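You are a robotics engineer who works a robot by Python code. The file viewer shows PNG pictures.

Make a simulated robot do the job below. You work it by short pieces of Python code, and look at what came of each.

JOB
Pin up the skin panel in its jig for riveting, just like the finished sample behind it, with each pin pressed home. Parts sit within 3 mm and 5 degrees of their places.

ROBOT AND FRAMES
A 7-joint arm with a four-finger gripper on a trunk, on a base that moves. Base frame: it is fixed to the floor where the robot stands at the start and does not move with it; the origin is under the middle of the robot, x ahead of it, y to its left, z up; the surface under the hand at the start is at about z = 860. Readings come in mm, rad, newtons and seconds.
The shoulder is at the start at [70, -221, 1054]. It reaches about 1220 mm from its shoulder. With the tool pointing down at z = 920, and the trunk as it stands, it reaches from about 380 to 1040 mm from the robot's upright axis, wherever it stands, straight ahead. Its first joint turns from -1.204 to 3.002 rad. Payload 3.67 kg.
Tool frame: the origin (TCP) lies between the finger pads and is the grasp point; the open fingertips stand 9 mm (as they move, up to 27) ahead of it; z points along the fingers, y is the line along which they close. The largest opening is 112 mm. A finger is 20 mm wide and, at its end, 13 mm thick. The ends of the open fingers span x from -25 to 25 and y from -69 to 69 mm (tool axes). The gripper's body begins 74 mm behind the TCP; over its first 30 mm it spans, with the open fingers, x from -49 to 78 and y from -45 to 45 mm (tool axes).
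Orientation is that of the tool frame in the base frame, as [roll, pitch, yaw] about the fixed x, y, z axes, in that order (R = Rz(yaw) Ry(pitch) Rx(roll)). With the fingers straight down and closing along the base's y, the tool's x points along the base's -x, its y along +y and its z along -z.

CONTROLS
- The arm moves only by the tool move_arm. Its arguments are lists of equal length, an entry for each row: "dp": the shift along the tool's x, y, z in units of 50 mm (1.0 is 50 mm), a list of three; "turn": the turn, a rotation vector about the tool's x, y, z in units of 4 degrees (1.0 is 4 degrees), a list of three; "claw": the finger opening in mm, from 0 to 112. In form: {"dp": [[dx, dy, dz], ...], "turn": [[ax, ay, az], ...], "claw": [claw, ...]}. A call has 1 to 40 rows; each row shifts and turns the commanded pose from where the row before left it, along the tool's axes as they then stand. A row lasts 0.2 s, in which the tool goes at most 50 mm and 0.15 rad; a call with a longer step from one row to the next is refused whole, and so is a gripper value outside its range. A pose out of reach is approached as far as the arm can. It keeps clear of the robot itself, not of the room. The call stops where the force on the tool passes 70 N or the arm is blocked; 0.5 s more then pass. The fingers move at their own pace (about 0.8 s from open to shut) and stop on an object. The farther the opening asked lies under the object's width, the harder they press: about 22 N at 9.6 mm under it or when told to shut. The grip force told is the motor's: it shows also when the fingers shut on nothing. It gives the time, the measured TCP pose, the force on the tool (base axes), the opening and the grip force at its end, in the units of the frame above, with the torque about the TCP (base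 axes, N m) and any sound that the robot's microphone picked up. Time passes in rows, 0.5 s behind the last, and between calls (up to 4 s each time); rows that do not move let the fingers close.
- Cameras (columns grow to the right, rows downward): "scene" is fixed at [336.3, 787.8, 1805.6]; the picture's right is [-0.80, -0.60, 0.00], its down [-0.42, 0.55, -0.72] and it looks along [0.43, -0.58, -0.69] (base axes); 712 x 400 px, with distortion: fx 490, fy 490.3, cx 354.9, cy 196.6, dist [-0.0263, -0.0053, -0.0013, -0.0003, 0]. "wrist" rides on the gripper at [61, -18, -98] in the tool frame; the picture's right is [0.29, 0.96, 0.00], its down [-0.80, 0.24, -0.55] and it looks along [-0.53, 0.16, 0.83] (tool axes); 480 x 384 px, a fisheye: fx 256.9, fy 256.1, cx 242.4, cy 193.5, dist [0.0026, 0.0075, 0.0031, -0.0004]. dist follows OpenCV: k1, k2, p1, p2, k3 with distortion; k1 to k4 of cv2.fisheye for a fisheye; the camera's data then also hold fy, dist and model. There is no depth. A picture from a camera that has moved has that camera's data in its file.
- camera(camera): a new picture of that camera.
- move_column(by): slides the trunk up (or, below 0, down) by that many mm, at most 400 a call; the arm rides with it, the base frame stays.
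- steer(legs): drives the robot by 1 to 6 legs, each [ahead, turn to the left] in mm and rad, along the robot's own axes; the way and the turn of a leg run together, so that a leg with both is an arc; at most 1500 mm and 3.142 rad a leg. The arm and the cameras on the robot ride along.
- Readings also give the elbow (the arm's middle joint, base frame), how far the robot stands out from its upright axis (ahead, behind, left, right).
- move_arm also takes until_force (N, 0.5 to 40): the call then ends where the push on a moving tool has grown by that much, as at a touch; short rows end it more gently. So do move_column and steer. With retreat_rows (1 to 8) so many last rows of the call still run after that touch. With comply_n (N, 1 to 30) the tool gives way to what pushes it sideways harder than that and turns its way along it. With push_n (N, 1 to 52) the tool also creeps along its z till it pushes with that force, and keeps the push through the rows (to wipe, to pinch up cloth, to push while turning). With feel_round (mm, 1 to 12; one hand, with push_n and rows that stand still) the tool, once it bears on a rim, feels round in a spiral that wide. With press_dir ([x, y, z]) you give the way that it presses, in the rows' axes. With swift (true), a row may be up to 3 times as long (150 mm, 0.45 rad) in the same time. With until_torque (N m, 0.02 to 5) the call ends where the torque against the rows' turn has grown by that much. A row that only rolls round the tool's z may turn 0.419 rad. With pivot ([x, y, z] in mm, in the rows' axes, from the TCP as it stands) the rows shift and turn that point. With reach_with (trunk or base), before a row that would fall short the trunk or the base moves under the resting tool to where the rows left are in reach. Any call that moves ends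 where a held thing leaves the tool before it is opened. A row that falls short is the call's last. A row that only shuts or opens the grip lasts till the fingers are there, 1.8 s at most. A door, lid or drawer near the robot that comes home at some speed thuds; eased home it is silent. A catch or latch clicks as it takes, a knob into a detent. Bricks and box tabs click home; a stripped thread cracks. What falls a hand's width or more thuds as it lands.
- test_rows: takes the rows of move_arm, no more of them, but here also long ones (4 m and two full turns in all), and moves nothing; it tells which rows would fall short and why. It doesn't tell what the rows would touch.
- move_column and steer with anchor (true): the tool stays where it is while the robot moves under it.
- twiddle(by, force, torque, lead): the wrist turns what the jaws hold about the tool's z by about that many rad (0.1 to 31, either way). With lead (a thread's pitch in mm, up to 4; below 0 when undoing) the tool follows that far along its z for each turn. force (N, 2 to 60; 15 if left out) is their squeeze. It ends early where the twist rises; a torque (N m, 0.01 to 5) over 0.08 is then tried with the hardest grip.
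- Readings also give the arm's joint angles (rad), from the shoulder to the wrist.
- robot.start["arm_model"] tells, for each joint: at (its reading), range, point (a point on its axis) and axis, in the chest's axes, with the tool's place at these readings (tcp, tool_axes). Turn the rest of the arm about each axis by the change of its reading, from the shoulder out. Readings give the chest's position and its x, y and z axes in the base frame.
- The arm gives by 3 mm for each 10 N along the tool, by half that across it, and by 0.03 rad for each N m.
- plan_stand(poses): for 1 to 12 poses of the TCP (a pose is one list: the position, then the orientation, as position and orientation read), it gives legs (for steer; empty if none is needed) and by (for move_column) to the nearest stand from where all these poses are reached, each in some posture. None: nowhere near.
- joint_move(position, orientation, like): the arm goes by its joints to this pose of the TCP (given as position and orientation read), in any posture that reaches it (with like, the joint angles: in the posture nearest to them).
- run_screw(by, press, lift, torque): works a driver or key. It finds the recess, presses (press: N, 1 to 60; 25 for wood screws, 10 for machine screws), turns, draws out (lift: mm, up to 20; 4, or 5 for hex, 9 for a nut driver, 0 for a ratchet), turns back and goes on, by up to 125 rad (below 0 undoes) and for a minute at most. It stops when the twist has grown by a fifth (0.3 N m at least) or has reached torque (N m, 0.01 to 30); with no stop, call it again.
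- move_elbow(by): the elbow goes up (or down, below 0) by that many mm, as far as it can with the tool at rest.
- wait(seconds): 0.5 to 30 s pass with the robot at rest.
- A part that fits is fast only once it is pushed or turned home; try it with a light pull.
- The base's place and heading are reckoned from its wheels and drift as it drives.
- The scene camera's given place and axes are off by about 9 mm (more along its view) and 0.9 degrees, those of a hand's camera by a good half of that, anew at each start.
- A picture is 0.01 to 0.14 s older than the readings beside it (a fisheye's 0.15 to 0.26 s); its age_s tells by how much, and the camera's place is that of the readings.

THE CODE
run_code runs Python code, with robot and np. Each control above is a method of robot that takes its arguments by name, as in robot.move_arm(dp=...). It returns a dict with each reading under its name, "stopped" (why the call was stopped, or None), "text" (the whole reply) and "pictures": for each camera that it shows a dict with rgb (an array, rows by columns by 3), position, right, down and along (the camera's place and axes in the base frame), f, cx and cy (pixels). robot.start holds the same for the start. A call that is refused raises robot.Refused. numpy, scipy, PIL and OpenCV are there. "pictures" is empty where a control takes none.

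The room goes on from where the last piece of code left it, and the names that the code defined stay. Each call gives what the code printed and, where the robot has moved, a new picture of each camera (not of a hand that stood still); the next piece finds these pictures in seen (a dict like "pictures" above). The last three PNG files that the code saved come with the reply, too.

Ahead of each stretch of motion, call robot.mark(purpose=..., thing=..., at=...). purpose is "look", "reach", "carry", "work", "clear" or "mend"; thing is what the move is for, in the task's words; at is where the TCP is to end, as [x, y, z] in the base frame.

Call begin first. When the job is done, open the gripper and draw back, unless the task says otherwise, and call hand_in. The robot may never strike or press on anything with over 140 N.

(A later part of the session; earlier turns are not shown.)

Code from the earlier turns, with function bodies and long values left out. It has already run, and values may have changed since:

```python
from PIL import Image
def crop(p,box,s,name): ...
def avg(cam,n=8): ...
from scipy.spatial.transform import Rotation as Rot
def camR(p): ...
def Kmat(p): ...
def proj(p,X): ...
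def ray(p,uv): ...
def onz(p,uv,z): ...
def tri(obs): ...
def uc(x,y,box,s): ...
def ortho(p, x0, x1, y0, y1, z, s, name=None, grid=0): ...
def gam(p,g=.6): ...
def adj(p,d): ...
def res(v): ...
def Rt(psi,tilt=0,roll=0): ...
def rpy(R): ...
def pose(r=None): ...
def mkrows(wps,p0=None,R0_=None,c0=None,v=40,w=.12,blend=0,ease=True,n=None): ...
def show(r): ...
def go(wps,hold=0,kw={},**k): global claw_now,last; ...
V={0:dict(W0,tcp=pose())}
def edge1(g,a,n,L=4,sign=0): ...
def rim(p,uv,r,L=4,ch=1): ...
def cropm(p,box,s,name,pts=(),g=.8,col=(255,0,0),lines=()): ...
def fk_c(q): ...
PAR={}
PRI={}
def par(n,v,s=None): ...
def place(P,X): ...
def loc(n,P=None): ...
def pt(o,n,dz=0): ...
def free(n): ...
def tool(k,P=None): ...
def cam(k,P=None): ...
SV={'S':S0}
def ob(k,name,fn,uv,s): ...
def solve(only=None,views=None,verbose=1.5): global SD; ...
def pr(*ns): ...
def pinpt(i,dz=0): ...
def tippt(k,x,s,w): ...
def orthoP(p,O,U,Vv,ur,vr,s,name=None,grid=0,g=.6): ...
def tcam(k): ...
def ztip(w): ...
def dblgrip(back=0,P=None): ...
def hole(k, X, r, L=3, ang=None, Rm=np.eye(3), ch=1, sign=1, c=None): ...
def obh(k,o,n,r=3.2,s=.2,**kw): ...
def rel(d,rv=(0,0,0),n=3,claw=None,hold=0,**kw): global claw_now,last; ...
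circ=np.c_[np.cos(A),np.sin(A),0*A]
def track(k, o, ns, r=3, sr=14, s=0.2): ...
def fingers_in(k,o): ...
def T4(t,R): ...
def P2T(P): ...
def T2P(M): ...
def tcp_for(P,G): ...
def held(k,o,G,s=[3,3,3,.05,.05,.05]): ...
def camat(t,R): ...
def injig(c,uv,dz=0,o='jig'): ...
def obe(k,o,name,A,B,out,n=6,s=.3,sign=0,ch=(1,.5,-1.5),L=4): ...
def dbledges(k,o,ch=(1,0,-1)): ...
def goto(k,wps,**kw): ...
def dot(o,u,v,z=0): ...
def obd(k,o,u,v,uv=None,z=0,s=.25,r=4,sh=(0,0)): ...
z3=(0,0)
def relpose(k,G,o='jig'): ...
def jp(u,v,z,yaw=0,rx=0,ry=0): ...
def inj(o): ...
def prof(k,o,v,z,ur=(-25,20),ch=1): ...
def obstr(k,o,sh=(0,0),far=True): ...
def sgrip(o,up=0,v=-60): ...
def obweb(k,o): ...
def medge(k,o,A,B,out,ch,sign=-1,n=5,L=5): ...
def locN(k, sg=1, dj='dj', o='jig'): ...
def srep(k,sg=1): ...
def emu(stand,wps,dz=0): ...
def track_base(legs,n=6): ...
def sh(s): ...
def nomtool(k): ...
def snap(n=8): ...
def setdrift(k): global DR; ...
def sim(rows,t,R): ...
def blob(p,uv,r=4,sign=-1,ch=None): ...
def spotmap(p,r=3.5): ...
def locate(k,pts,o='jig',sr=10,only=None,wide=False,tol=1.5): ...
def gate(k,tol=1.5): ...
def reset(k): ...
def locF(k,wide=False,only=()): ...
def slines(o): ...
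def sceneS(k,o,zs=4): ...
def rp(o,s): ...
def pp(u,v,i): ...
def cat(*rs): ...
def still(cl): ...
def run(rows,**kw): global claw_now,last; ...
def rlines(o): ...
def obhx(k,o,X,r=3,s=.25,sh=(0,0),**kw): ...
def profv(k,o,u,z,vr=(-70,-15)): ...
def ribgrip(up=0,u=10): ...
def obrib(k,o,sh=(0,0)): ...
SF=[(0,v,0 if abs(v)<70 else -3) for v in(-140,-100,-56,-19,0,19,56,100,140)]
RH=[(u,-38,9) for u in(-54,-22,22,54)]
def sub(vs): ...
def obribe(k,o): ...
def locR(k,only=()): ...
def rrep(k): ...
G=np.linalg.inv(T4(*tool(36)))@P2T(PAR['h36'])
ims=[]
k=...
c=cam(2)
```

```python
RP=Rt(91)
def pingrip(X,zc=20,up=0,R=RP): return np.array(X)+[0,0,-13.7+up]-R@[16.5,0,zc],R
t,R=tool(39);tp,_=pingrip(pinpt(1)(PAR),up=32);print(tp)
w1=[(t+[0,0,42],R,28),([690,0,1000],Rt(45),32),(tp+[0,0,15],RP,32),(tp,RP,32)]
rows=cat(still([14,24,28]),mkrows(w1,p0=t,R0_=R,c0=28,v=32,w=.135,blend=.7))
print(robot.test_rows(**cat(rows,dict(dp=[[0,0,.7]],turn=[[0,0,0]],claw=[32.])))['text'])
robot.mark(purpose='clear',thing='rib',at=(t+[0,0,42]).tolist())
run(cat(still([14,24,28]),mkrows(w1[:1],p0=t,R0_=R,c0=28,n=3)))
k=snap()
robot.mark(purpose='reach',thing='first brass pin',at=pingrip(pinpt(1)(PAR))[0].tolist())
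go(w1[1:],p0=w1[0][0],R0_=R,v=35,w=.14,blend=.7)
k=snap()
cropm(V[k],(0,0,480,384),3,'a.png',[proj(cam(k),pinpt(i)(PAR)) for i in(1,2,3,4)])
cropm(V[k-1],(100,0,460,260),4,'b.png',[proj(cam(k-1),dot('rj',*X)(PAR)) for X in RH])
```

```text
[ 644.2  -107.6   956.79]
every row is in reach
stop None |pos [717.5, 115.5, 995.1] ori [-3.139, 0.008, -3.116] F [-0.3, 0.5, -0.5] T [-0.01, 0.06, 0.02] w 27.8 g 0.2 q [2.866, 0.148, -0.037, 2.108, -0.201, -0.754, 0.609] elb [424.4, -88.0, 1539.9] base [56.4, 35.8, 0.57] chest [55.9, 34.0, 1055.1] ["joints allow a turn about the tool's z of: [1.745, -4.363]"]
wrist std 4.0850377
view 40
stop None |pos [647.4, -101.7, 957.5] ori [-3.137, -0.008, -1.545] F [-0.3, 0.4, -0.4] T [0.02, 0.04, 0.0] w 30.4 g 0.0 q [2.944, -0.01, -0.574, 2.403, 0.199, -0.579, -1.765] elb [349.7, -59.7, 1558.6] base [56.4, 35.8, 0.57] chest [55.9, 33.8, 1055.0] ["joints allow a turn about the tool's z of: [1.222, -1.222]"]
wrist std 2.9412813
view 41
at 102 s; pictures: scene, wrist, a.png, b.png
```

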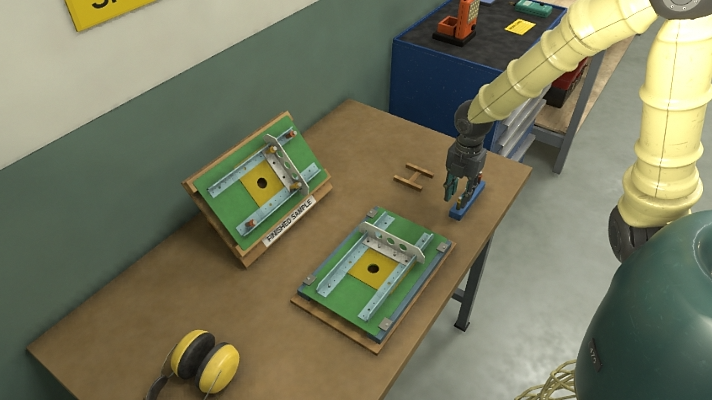

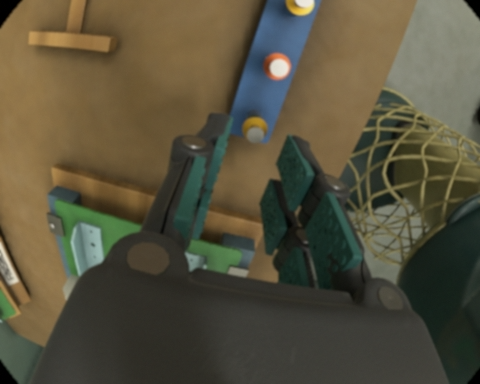

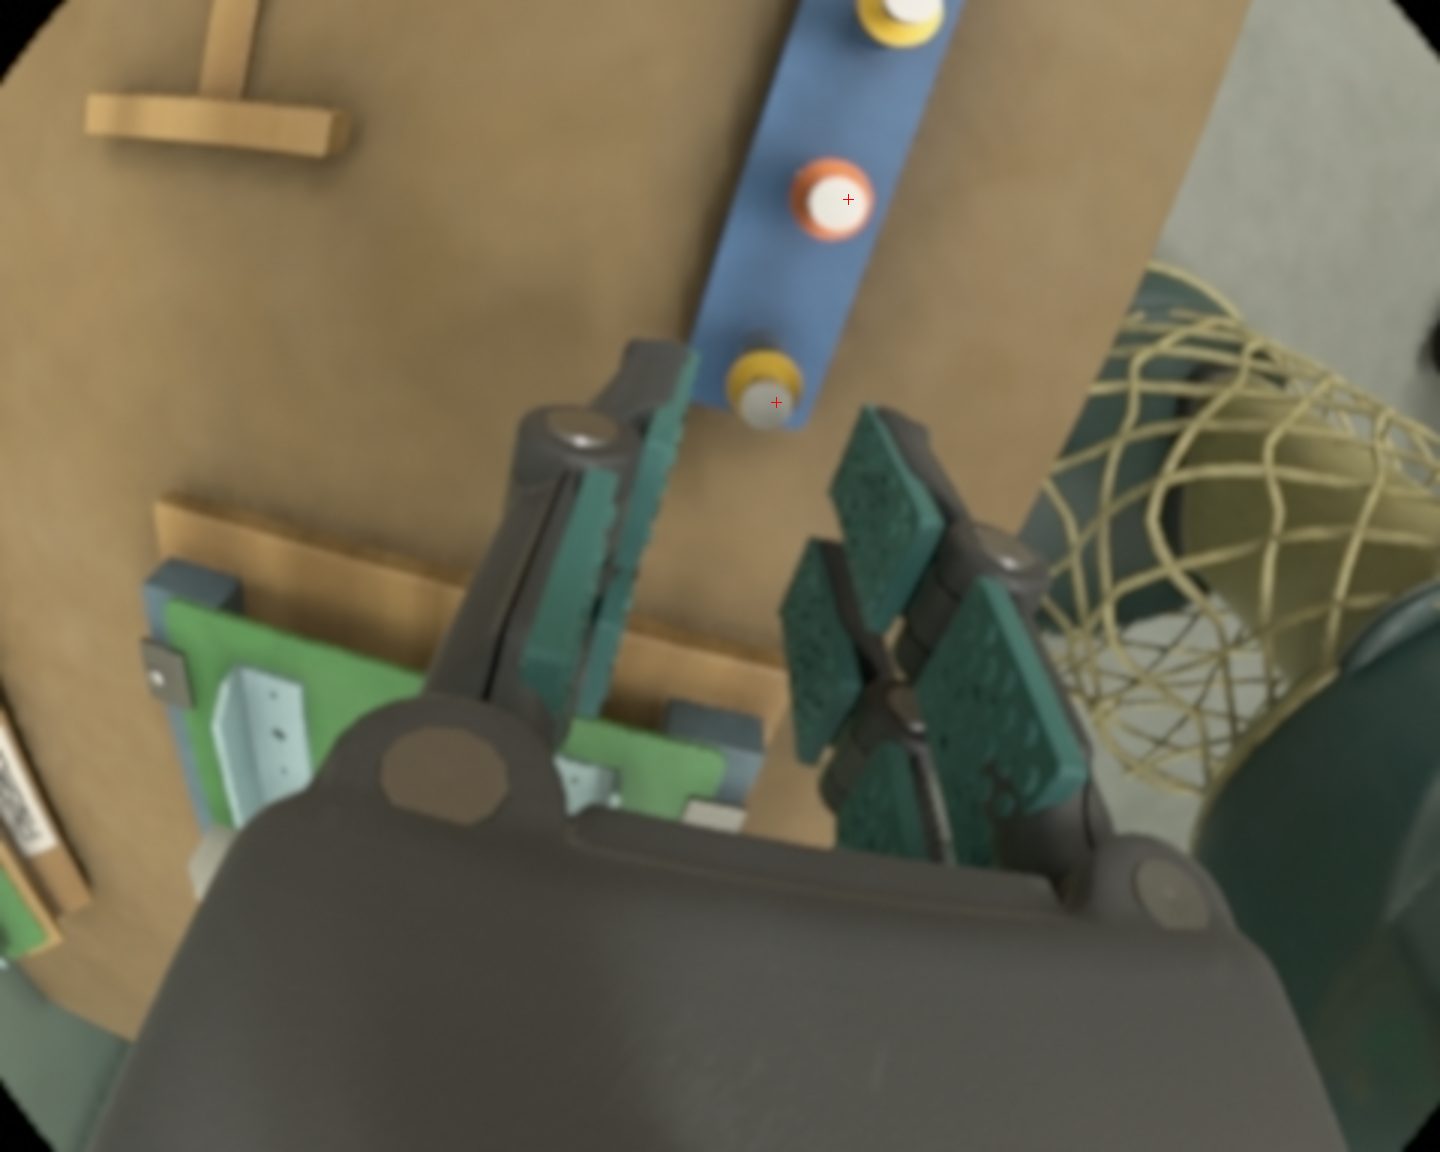

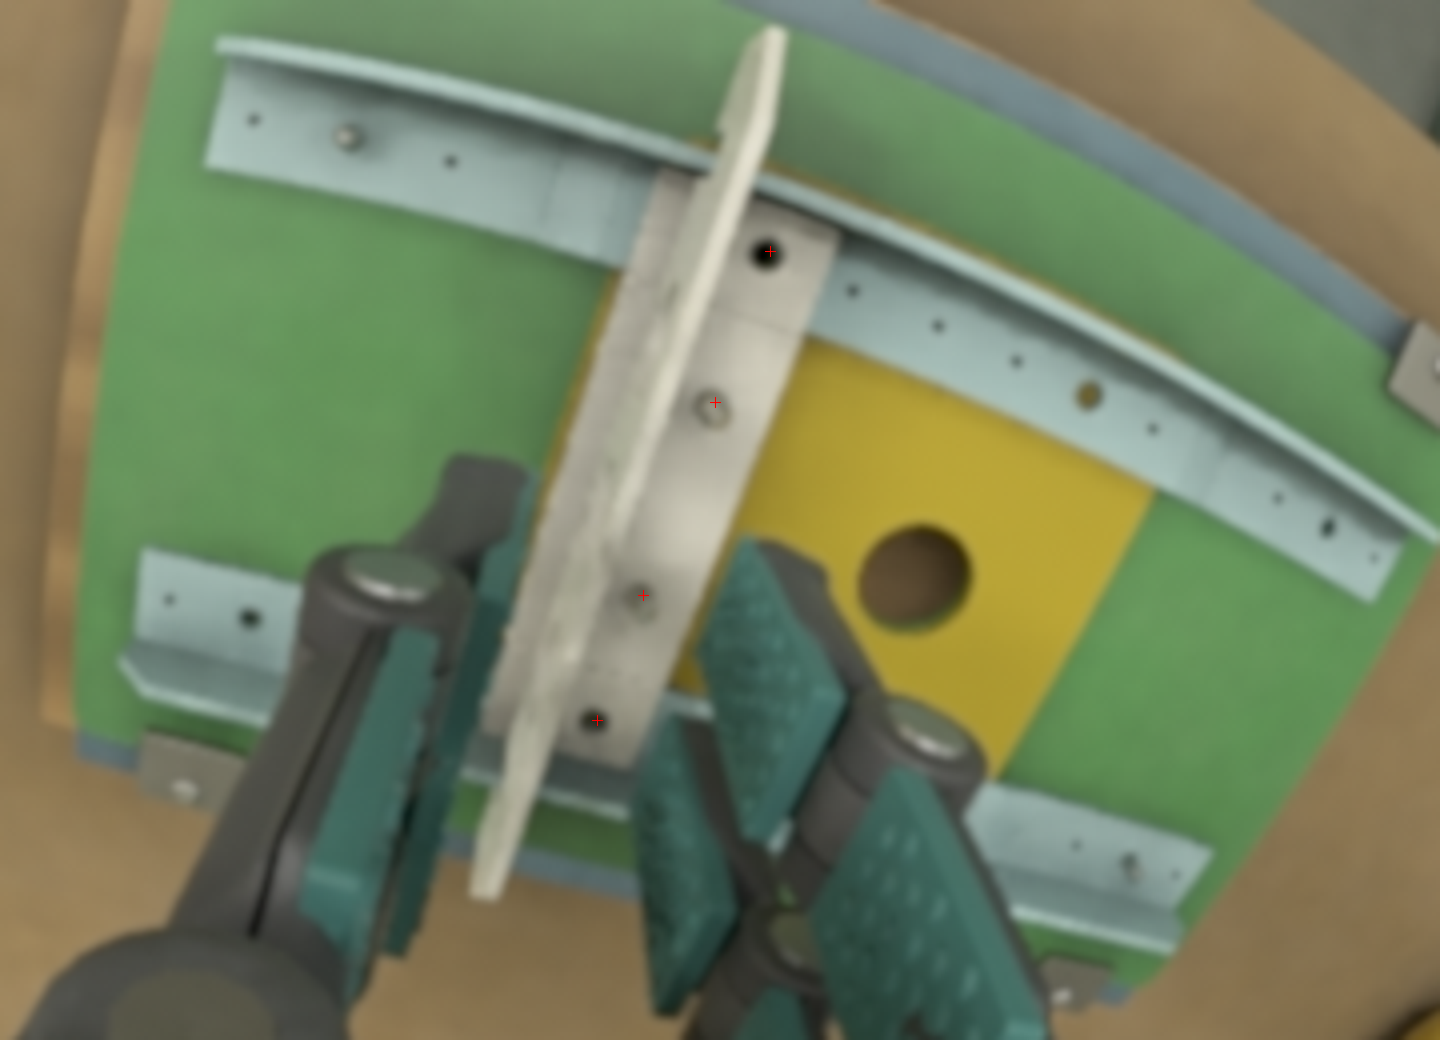

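```python
k=40;locate(k,sub((-140,-100,-19,0,19,56,100,140)),'sN',wide=True);locate(k,sub((140,-100,-140)),'sF',wide=True,sr=2)
obhx(k,'rj',RH[0]);obhx(k,'rj',RH[3]);obribe(k,'rj');solve(['rj','v40'],[k]);gate(k);print('rib',inj('rj'))
def pincirc(k,i,col,shp=(0,0),ang=None):
    c=cam(k);X=pinpt(i)(PAR);X=onz(c,proj(c,X)+shp,X[2])
    u,r,e=hole(k,X,5.3,L=4,ch=2,sign=-1,ang=ang);Xb=onz(c,u,X[2])
    u2,r2,e2=hole(k,Xb-[0,0,11],7.8,L=3,ch=(1,.3,-.6),sign=-1,ang=np.arange(170,371,8) if ang is not None else None);Xc=onz(c,u2,X[2]-11)
    print(k,i,'button',Xb,'r %.2f %.2f'%(r,e),'collar',Xc,'r %.2f %.2f'%(r2,e2));return u,u2
k=41
for i in(1,2):
    u,u2=pincirc(k,i,0,(-3.5,1),np.arange(160,381,8) if i==1 else None);ob(k,'pb%d'%i,pinpt(i),u,.3);ob(k,'pc%d'%i,pinpt(i,-11),u2,.4)
PRI['v41'][1][:]=[3,3,1,.002,.002,.004];solve(['v41'],[k]);gate(k);pr('v41')
t,R=pingrip(pinpt(1)(PAR))
goto(41,[(t+[0,0,18],R,30),(t,R,28)],v=12,blend=.5)
k=snap()
cropm(V[k],(190,0,350,200),6,'a.png',[proj(cam(k),pinpt(i)(PAR)) for i in(1,2)])
```

```text
shift [-1  1]
cost 0.6 n 16
shift [0 0]
cost 1.2 n 22
40 rj (-54, -38, 9) [291.21  63.3 ] d [-0.14 -0.13] r 2.84 rms 0.05
40 rj (54, -38, 9) [247.97 179.86] d [-0.17 -0.24] r 3.01 rms 0.14
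40 rj w1 [ 0.04 -0.08 -0.    0.03]
40 rj w2 [-0.26 -0.29 -0.19]
cost 1.4 n 33
rib [-0.0249, -0.1012, -0.1313, -0.0013, 0.0, 0.0]
41 1 button [ 645.83 -122.11  918.49] r 5.64 0.62 collar [ 646.29 -123.04  907.49] r 7.95 0.08
41 2 button [ 646.83 -164.82  918.49] r 5.14 0.06 collar [ 646.6  -164.85  907.49] r 8.18 0.07
cost 4.6 n 8
  res 41 pb1 [-0.08 -0.57]
  res 41 pc1 [0.13 0.97]
v41 [-1.5722, -1.5106, -0.5042, -0.0, -0.0002, 0.0005] +- [0.19, 0.161, 0.642, 0.002, 0.002, 0.003]
stop None |pos [646.7, -98.8, 927.1] ori [-3.141, 0.002, -1.544] F [-0.1, 0.1, 0.6] T [0.04, -0.01, 0.02] w 28.2 g 0.2 q [2.897, 0.038, -0.557, 2.417, 0.204, -0.506, -1.761] elb [383.7, -65.9, 1552.7] base [56.4, 35.8, 0.57] chest [55.7, 33.9, 1055.0] ["joints allow a turn about the tool's z of: [1.571, -1.396]"]
wrist std 2.8203392
view 42
at 103 s; pictures: scene, wrist, a.png
```

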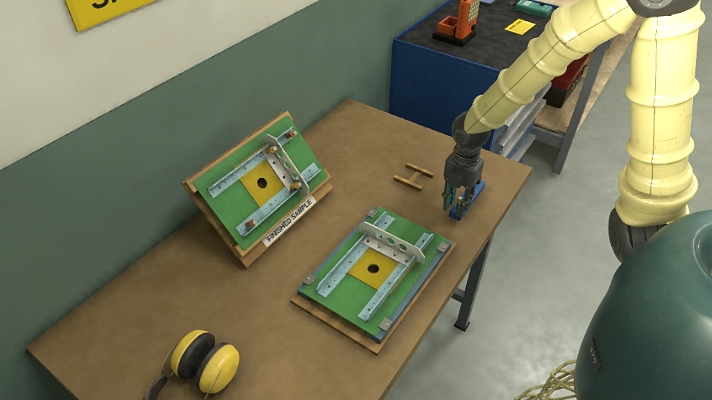

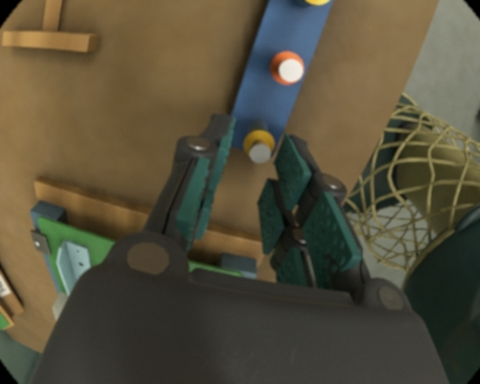

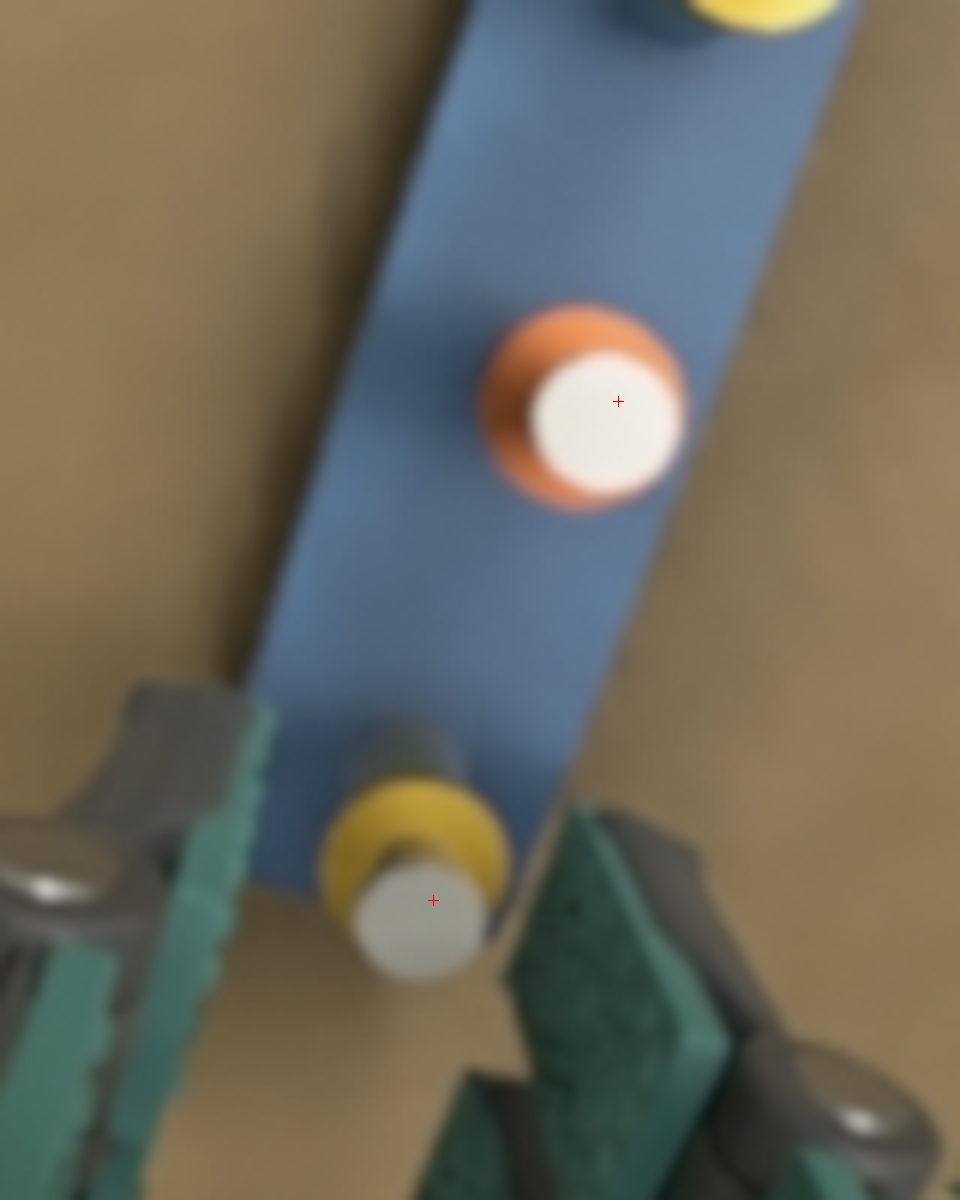

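```python
def pinfit(k,X,shp=(0,0),full=False,c=None,Rm=np.eye(3)):
    # X: the button's middle; returns pixel centres and radii of button and collar
    c=c or cam(k);n=Rm[:,2]
    def onp(u,X): d=ray(c,u);return c['position']+d*((X-c['position'])@n)/(d@n)
    Xc=onp(proj(c,X-11*n)+shp,X-11*n)
    u2,r2,e2=hole(k,Xc,8,L=4,ch=(1,.3,-.6),sign=-1,ang=None if full else np.arange(175,366,8),c=c,Rm=Rm);Xc=onp(u2,Xc)
    f=c['f32'];s=dict(c,f32=np.repeat((f.min(2)-.5*(f.max(2)-f.min(2)))[...,None],3,2))
    u,r,e=hole(k,Xc+11*n,5,L=3.5,ch=0,sign=-1,c=s,Rm=Rm);Xb=onp(u,X)
    print(k,'button',Xb,'r %.2f %.2f'%(r,e),'collar',Xc,'r %.2f %.2f'%(r2,e2));return u,u2,Xb,Xc
def racklook(k,ids,shp=(0,0)):
    out={}
    for j,i in enumerate(ids):
        u,u2,Xb,Xc=pinfit(k,pinpt(i)(PAR),shp,j>0);ob(k,'pb%d'%i,pinpt(i),u,.6);ob(k,'pc%d'%i,pinpt(i,-11),u2,.6);out[i]=u2
    PRI['v%d'%k][1][:]=[3,3,.7,.002,.002,.004];solve(['v%d'%k],[k],3);pr('v%d'%k)
    t,R=tool(k);Xc=onz(cam(k),out[ids[0]],PAR['rack'][2]-11);print('collar top in tool',R.T@(Xc-t));return Xc+[0,0,11]
racklook(41,(1,2));X=racklook(42,(1,2),(-2,3))
t,R=pingrip(X);assert np.abs(t-tool(42)[0]).max()<4
goto(42,[(t,R,0)],n=3,hold=2)
k=snap();X=racklook(k,(1,2),(-2,3))
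cropm(V[k],(190,0,350,200),6,'a.png',[proj(cam(k),pinpt(i)(PAR)) for i in(1,2)])
```

```text
41 button [ 644.58 -124.45  918.49] r 5.11 0.27 collar [ 644.77 -124.67  907.49] r 7.94 0.07
41 button [ 645.43 -166.37  918.49] r 5.04 0.06 collar [ 645.07 -166.37  907.49] r 8.16 0.07
cost 0.9 n 8
v41 [-1.6158, -1.3792, 0.1964, 0.0, -0.0, -0.0004] +- [0.254, 0.226, 0.619, 0.002, 0.002, 0.004]
collar top in tool [14.58  0.43 49.88]
42 button [ 644.79 -122.02  918.49] r 5.23 0.06 collar [ 644.85 -122.42  907.49] r 7.99 0.07
42 button [ 645.48 -164.41  918.49] r 5.23 0.15 collar [ 645.46 -164.5   907.49] r 8.20 0.06
cost 0.6 n 8
v42 [-0.3195, -1.8674, -0.0543, -0.0, -0.0001, -0.0004] +- [0.223, 0.183, 0.546, 0.002, 0.002, 0.003]
collar top in tool [16.47  1.18 19.58]
stop None |pos [645.0, -99.6, 926.0] ori [-3.134, -0.002, -1.543] F [1.2, -0.3, 5.5] T [-0.12, -0.07, 0.01] w 15.7 g 20.4 q [2.899, 0.037, -0.555, 2.423, 0.202, -0.496, -1.759] elb [385.7, -64.1, 1547.2] base [56.4, 35.8, 0.57] chest [55.5, 33.8, 1055.1] ['mean force: [1.76, 0.01, 6.37]', "joints allow a turn about the tool's z of: [1.571, -1.571]"]
wrist std 2.3764617
view 43
43 button [ 643.96 -122.5   918.49] r 5.17 0.14 collar [ 643.85 -123.48  907.49] r 7.46 0.29
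43 button [ 644.67 -165.39  918.49] r 5.17 0.18 collar [ 644.53 -165.43  907.49] r 8.23 0.06
cost 2.4 n 8
v43 [0.5227, -0.9499, -0.259, 0.0001, -0.0002, -0.0003] +- [0.224, 0.181, 0.556, 0.002, 0.002, 0.003]
collar top in tool [17.    0.64 18.58]
at 104 s; pictures: scene, wrist, a.png
```

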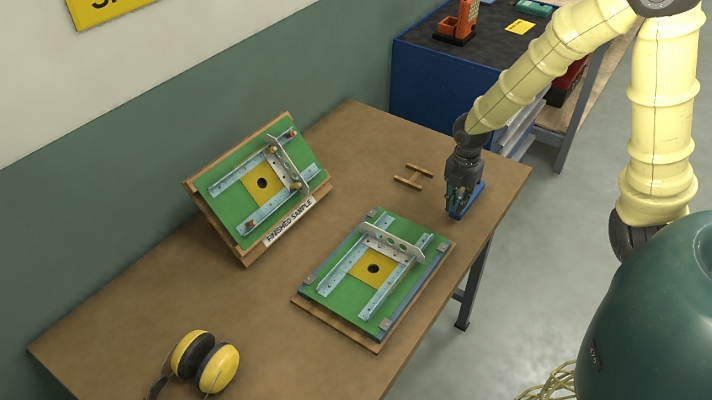

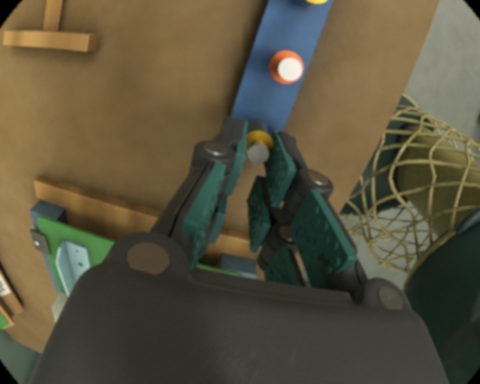

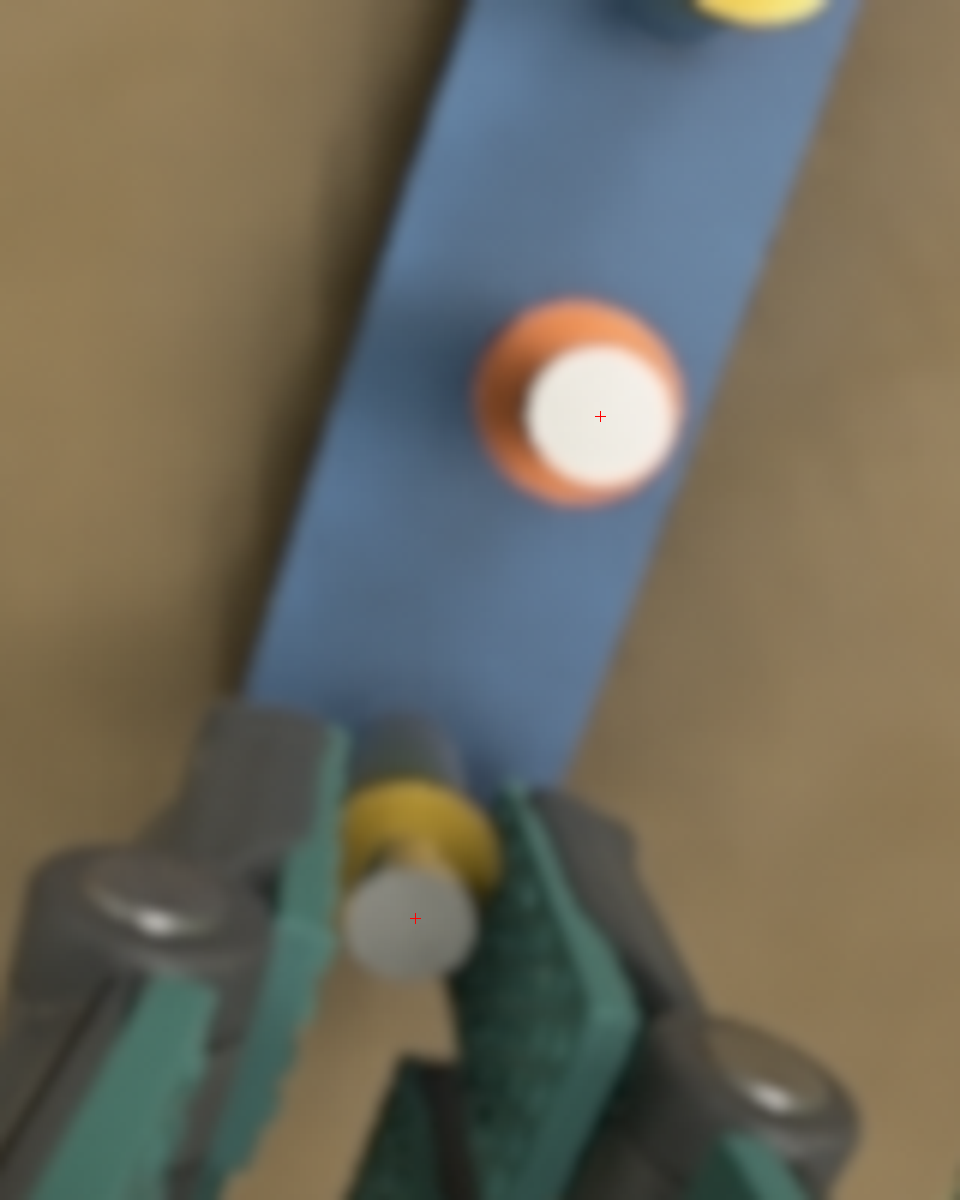

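```python
HF=place(PAR['jig'],[54,-38,9])
robot.mark(purpose='carry',thing='first brass pin',at=pingrip(HF+[0,0,41])[0].tolist())
t,R=tool(43);go([(t+[0,0,70],R)],p0=t,R0_=R,v=16)
k=snap(16);SV['S44']=avg('scene',6)
t,R=tool(k);PX=[t+R@[16.8,.3,z] for z in(7.6,18.6,48.6,58.6,68.6)]
cropm(V[k],(225,90,295,170),12,'a.png',[proj(cam(k),X) for X in PX],g=.6)
u=proj(cam('S44'),PX[2]).astype(int);cropm(SV['S44'],(u[0]-30,u[1]-30,u[0]+30,u[1]+45),14,'b.png',[proj(cam('S44'),X) for X in PX],g=.7)
```

```text
stop None |pos [646.1, -99.3, 993.7] ori [-3.139, 0.001, -1.544] F [-0.3, 0.1, -0.3] T [0.0, 0.01, -0.01] w 15.7 g 20.6 q [2.96, -0.103, -0.618, 2.379, 0.3, -0.693, -1.866] elb [319.5, -22.2, 1558.6] base [56.4, 35.8, 0.57] chest [56.1, 34.9, 1056.7] ["joints allow a turn about the tool's z of: [0.698, -1.047]"]
wrist std 4.4178247
view 44
scene std 0.6767672
at 106 s; pictures: scene, wrist, a.png, b.png
```

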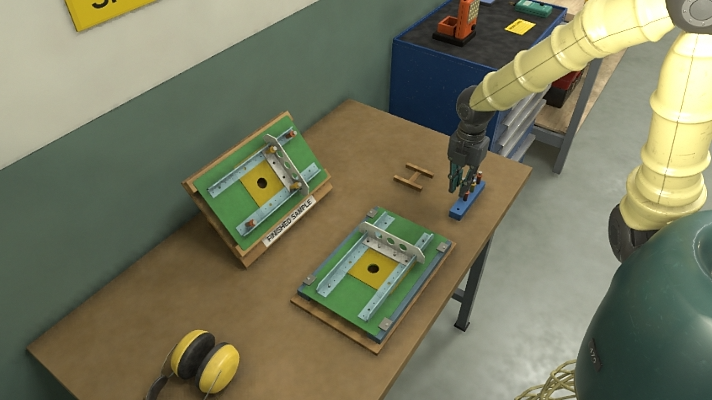

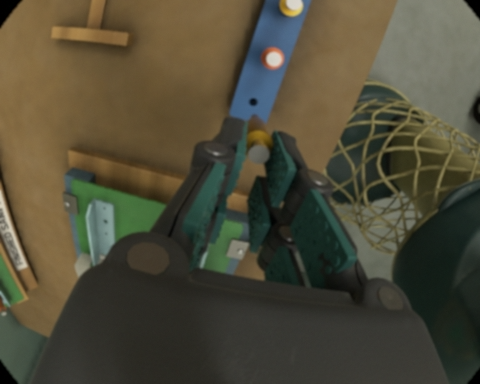

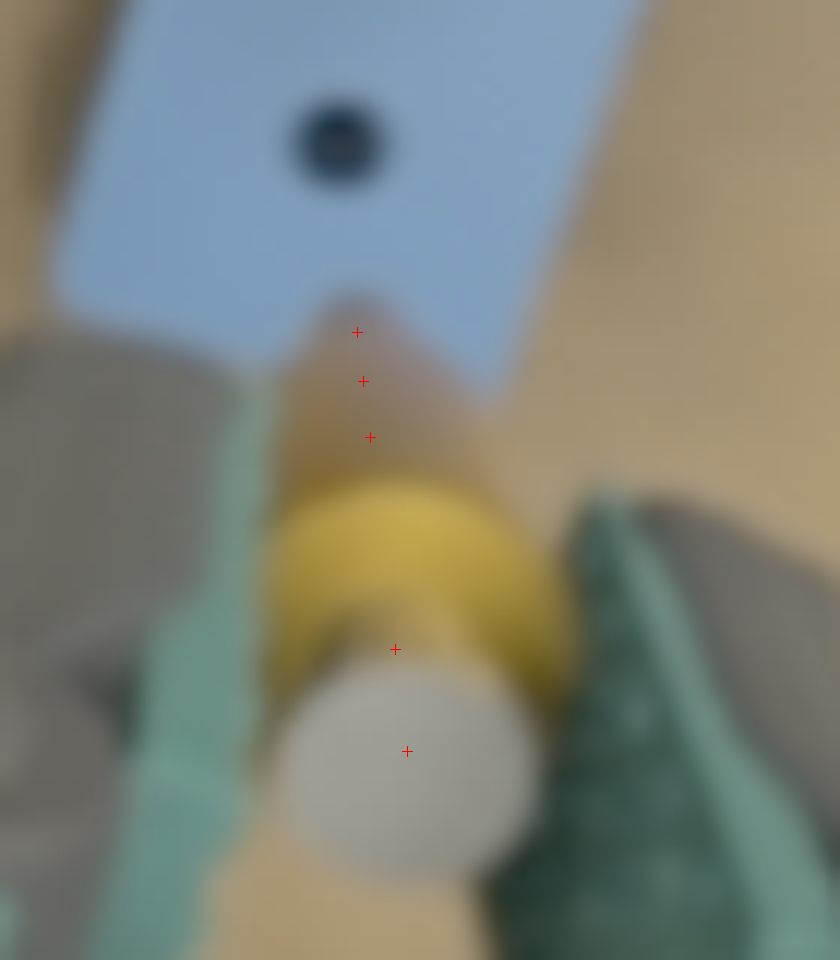

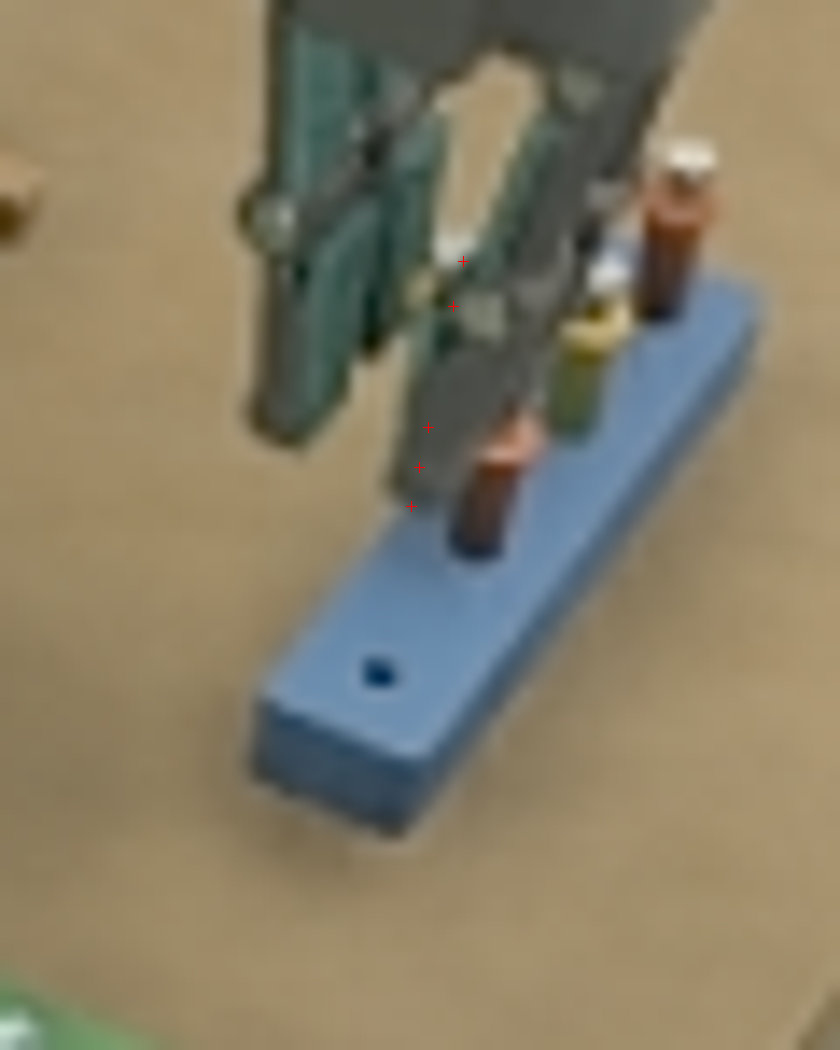

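```python
def pinhand(k,guess=(16.8,.3,7.6)):
    c=tcam(k);Rm=np.array([[0,-1,0],[-1,0,0],[0,0,-1.]]);f=c['f32'];s=dict(c,f32=np.repeat((f.min(2)-.5*(f.max(2)-f.min(2)))[...,None],3,2));X=np.array(guess)
    u2,r2,e2=hole(k,X+[0,0,11],8,L=3,ch=(1,.3,-1),sign=-1,ang=np.arange(185,330,6),c=c,Rm=Rm)
    u,r,e=hole(k,X,5,L=3.5,ch=0,sign=-1,c=s,Rm=Rm)
    print('in hand: button',onz(c,u,X[2]),'r %.2f %.2f'%(r,e),'collar',onz(c,u2,X[2]+11),'r %.2f %.2f'%(r2,e2))
pinhand(43);pinhand(44)
k=44
for i in(2,):
    u,u2,_,_=pinfit(k,pinpt(i)(PAR),(0,0),True);ob(k,'pb%d'%i,pinpt(i),u,.6);ob(k,'pc%d'%i,pinpt(i,-11),u2,.6)
PRI['v44'][1][:]=[3,3,.7,.002,.002,.004];solve(['v44'],[44]);H=onz(cam(44),blob(V[44],uc(340,143,(225,90),12),7),877.5);t,R=tool(43);print('rack hole in the tool at the grip',R.T@(H-t))
print('tip px ->',onz(tcam(44),uc(352,315,(225,90),12),69))
TIP=np.array([17,.4,69.])
def tipat(H,h,R=RP): return np.array(H)+[0,0,h]-R@TIP,R
goto(44,[(tipat(HF,62)[0]+[-25,-60,0],RP),tipat(HF,58),tipat(HF,9)],v=28,blend=.6)
k=snap(12);SV['S45']=avg('scene',6)
cropm(V[k],(0,0,480,384),3,'a.png',[proj(cam(k),dot(o,*X)(PAR)) for X in SF for o in('sN','sF')]+[proj(cam(k),HF)])
t,R=tool(k);PX=[t+R@[17,.4,z] for z in(7.6,18.6,48.6,69)]
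u=proj(cam('S45'),PX[2]).astype(int);cropm(SV['S45'],(u[0]-30,u[1]-30,u[0]+30,u[1]+30),14,'b.png',[proj(cam('S45'),X) for X in PX],g=.7)
```

```text
in hand: button [16.04  0.44  7.6 ] r 5.16 0.14 collar [16.37  0.38 18.6 ] r 8.03 0.06
in hand: button [15.87  0.72  7.6 ] r 5.12 0.12 collar [16.39  0.37 18.6 ] r 7.90 0.12
44 button [ 644.99 -165.    918.49] r 5.03 0.04 collar [ 644.59 -165.05  907.49] r 8.27 0.07
cost 0.3 n 4
rack hole in the tool at the grip [16.7   0.75 48.57]
tip px -> [17.6  -0.27 69.  ]
stop None |pos [764.2, 151.2, 977.4] ori [-3.139, 0.001, -1.542] F [-0.1, -0.4, 0.5] T [-0.01, 0.02, 0.0] w 15.7 g 20.4 q [2.695, -0.213, -0.286, 1.979, 0.431, -0.822, -1.511] elb [391.8, 104.6, 1502.1] base [56.4, 35.8, 0.57] chest [56.2, 34.9, 1056.6] ["joints allow a turn about the tool's z of: [0.0, -2.793]"]
wrist std 4.083282
view 45
scene std 0.67818445
at 109 s; pictures: scene, wrist, a.png, b.png
```

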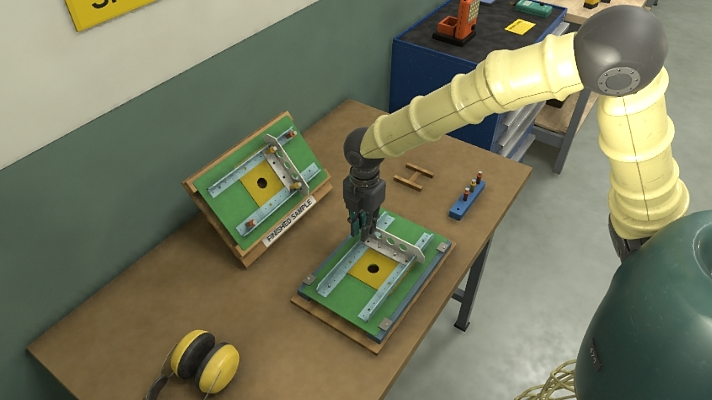

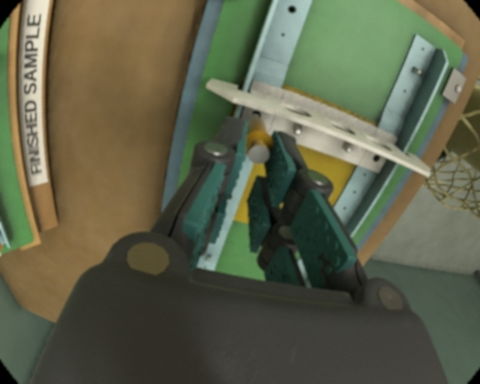

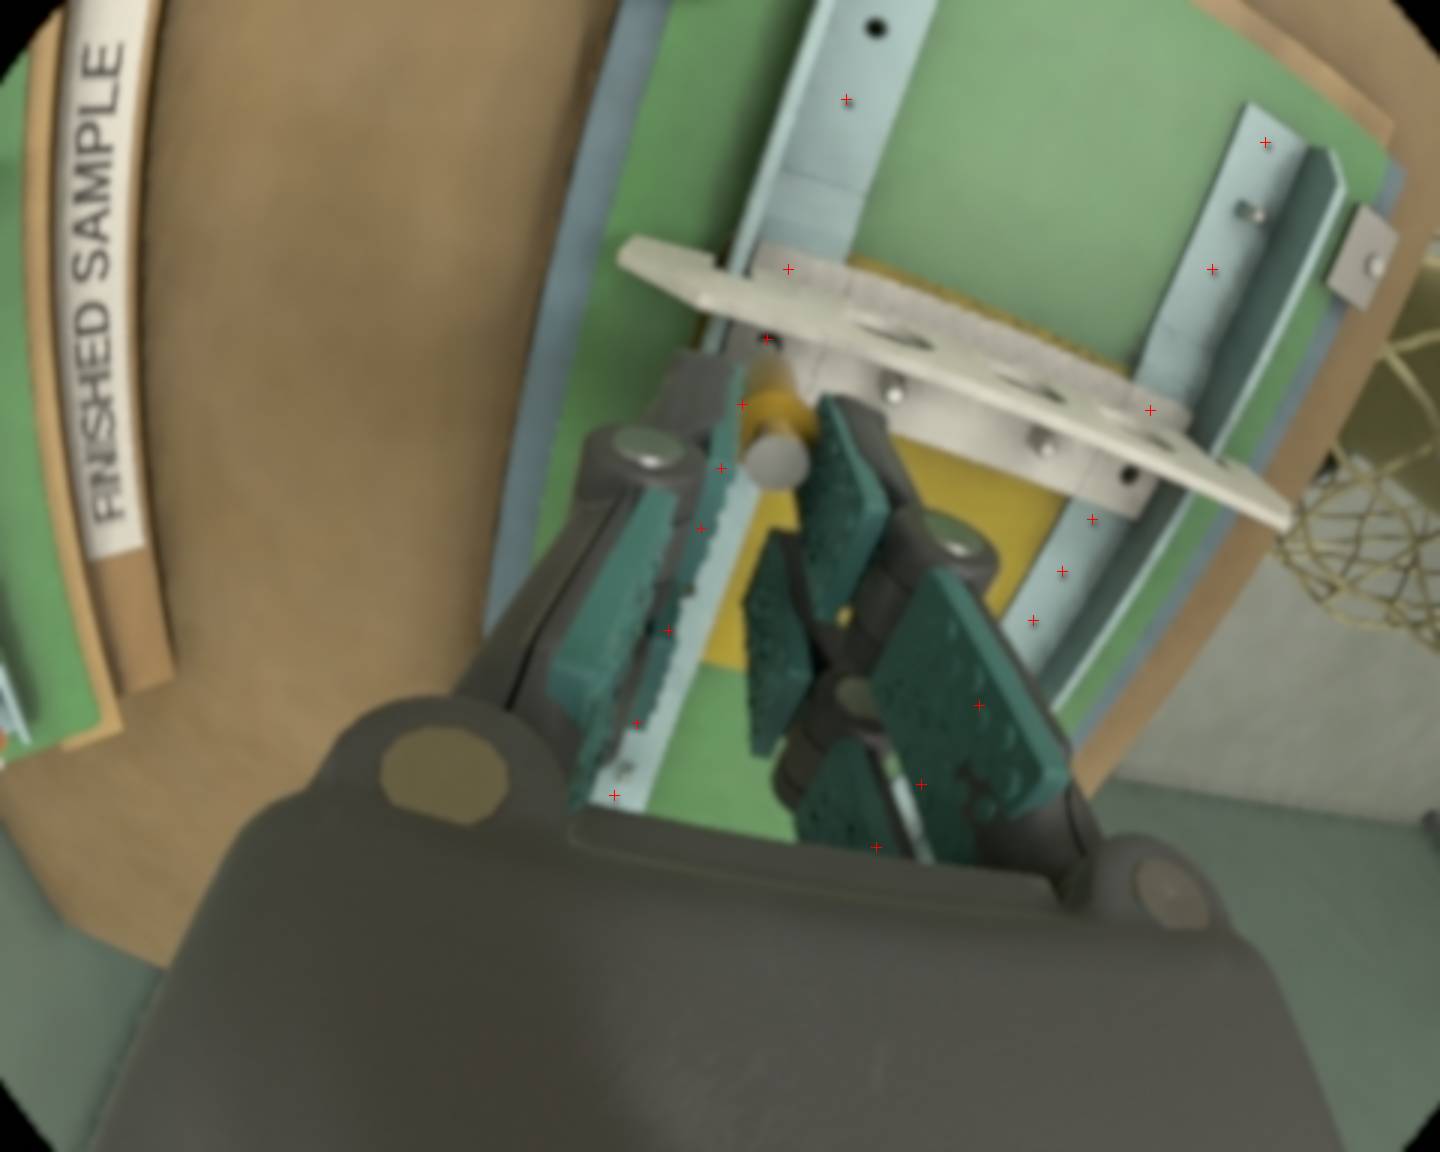

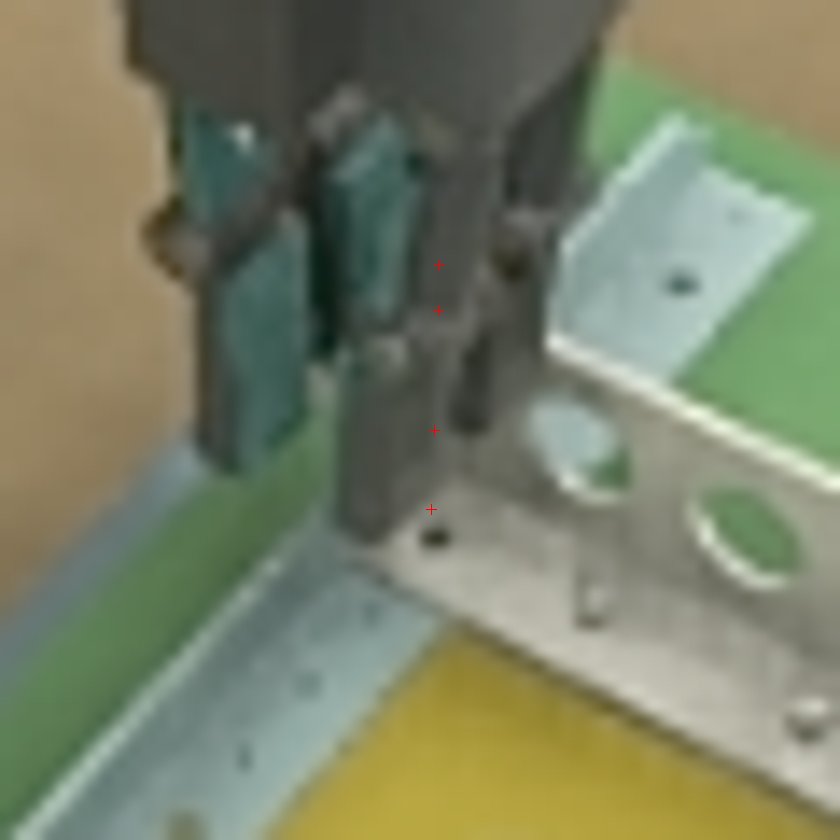

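```python
TIP=np.array([17.2,.3,69.])
def locP(k,H,sn,sf,holes=()):
    if sn:
        try: locate(k,sub(sn),'sN',sr=6)
        except AssertionError as e:
            if len(sn)>2: raise
    if sf: locate(k,sub(sf),'sF',sr=2 if sn else 6)
    for o,X,r in holes: obhx(k,o,X,r,s=.35)
    solve(['v%d'%k],[k]);gate(k);t,R=tool(k);h=R.T@(H-t);print('hole in tool',h,'tool tilt mrad',Rot.from_matrix(RP.T@R).as_rotvec()*1000,'TCP over hole %.2f'%(t[2]-H[2]));return h
HF=place(PAR['jig'],[54,-38.1,9])
LF=((-140,-100,-19,0,19),(100,),[('rj',RH[0],3)])
h=locP(45,HF,*LF);pinhand(45)
t,R=tool(45)
cropm(V[45],(225,90,295,170),12,'a.png',[proj(cam(45),t+R@TIP)],lines=[proj(cam(45),HF+3.3*circ)],g=.7)
```

```text
shift [1 1]
cost 1.2 n 10
shift [0 1]
cost 1.5 n 12
45 rj (-54, -38, 9) [376.18 157.54] d [ 0.29 -0.2 ] r 3.07 rms 0.15
cost 1.9 n 14
hole in tool [17.19  1.77 77.19] tool tilt mrad [ 2.5  -1.55 -2.59] TCP over hole 77.22
in hand: button [15.85  0.72  7.6 ] r 5.16 0.53 collar [16.69  0.34 18.6 ] r 7.75 0.14
at 109 s; pictures: a.png
```

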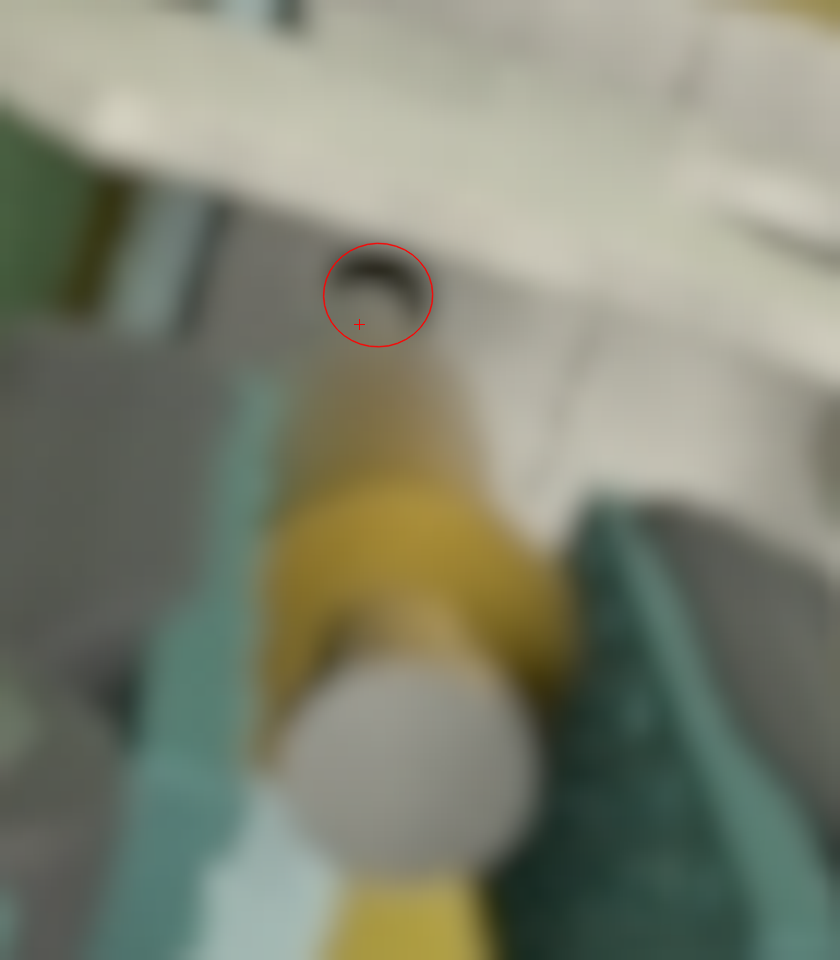

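```python
def feed(h,zend,gain=.8,f=6,step=3):
    d=(h[:2]-TIP[:2])*gain;first=max(min(h[2]-TIP[2]-3,4),1);rest=h[2]-zend-first;n=int(np.ceil(rest/step))
    return run(dict(dp=[[d[0]/50,d[1]/50,first/50]]+[[0,0,rest/n/50]]*n,turn=[[0,0,0]]*(n+1),claw=[0.]*(n+1)),until_force=f)
feed(h,44)
k=snap();h=locP(k,HF,(-140,-100,0,19),(100,),[]);pinhand(k)
cropm(V[k],(180,0,480,260),5,'a.png',lines=[proj(cam(k),HF+3.3*circ)],g=.7)
```

```text
stop stopped in row 10: the force on the tool changed by as much as was asked; the commanded pose now lies on the row's line, as far along as the tool got |pos [764.2, 151.0, 954.0] ori [-3.139, 0.001, -1.544] F [-0.6, -0.5, 0.1] T [0.03, 0.01, -0.05] w 15.7 g 20.8 q [2.667, -0.206, -0.279, 1.993, 0.445, -0.777, -1.522] elb [402.7, 107.0, 1493.5] base [56.4, 35.8, 0.57] chest [57.0, 34.9, 1054.7] ["joints allow a turn about the tool's z of: [0.175, -2.793]", "stopped in row 10: the force on the tool changed by as much as was asked; the commanded pose now lies on the row's line, as far along as the tool got"]
wrist std 3.800233
view 46
shift [0 2]
cost 0.8 n 8
shift [0 0]
cost 0.9 n 10
cost 0.9 n 10
hole in tool [16.55  1.2  53.39] tool tilt mrad [ 1.42 -1.93 -1.7 ] TCP over hole 53.42
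in hand: button [16.01  0.24  7.6 ] r 5.43 0.34 collar [16.32  0.34 18.6 ] r 8.07 0.08
at 112 s; pictures: scene, wrist, a.png
```

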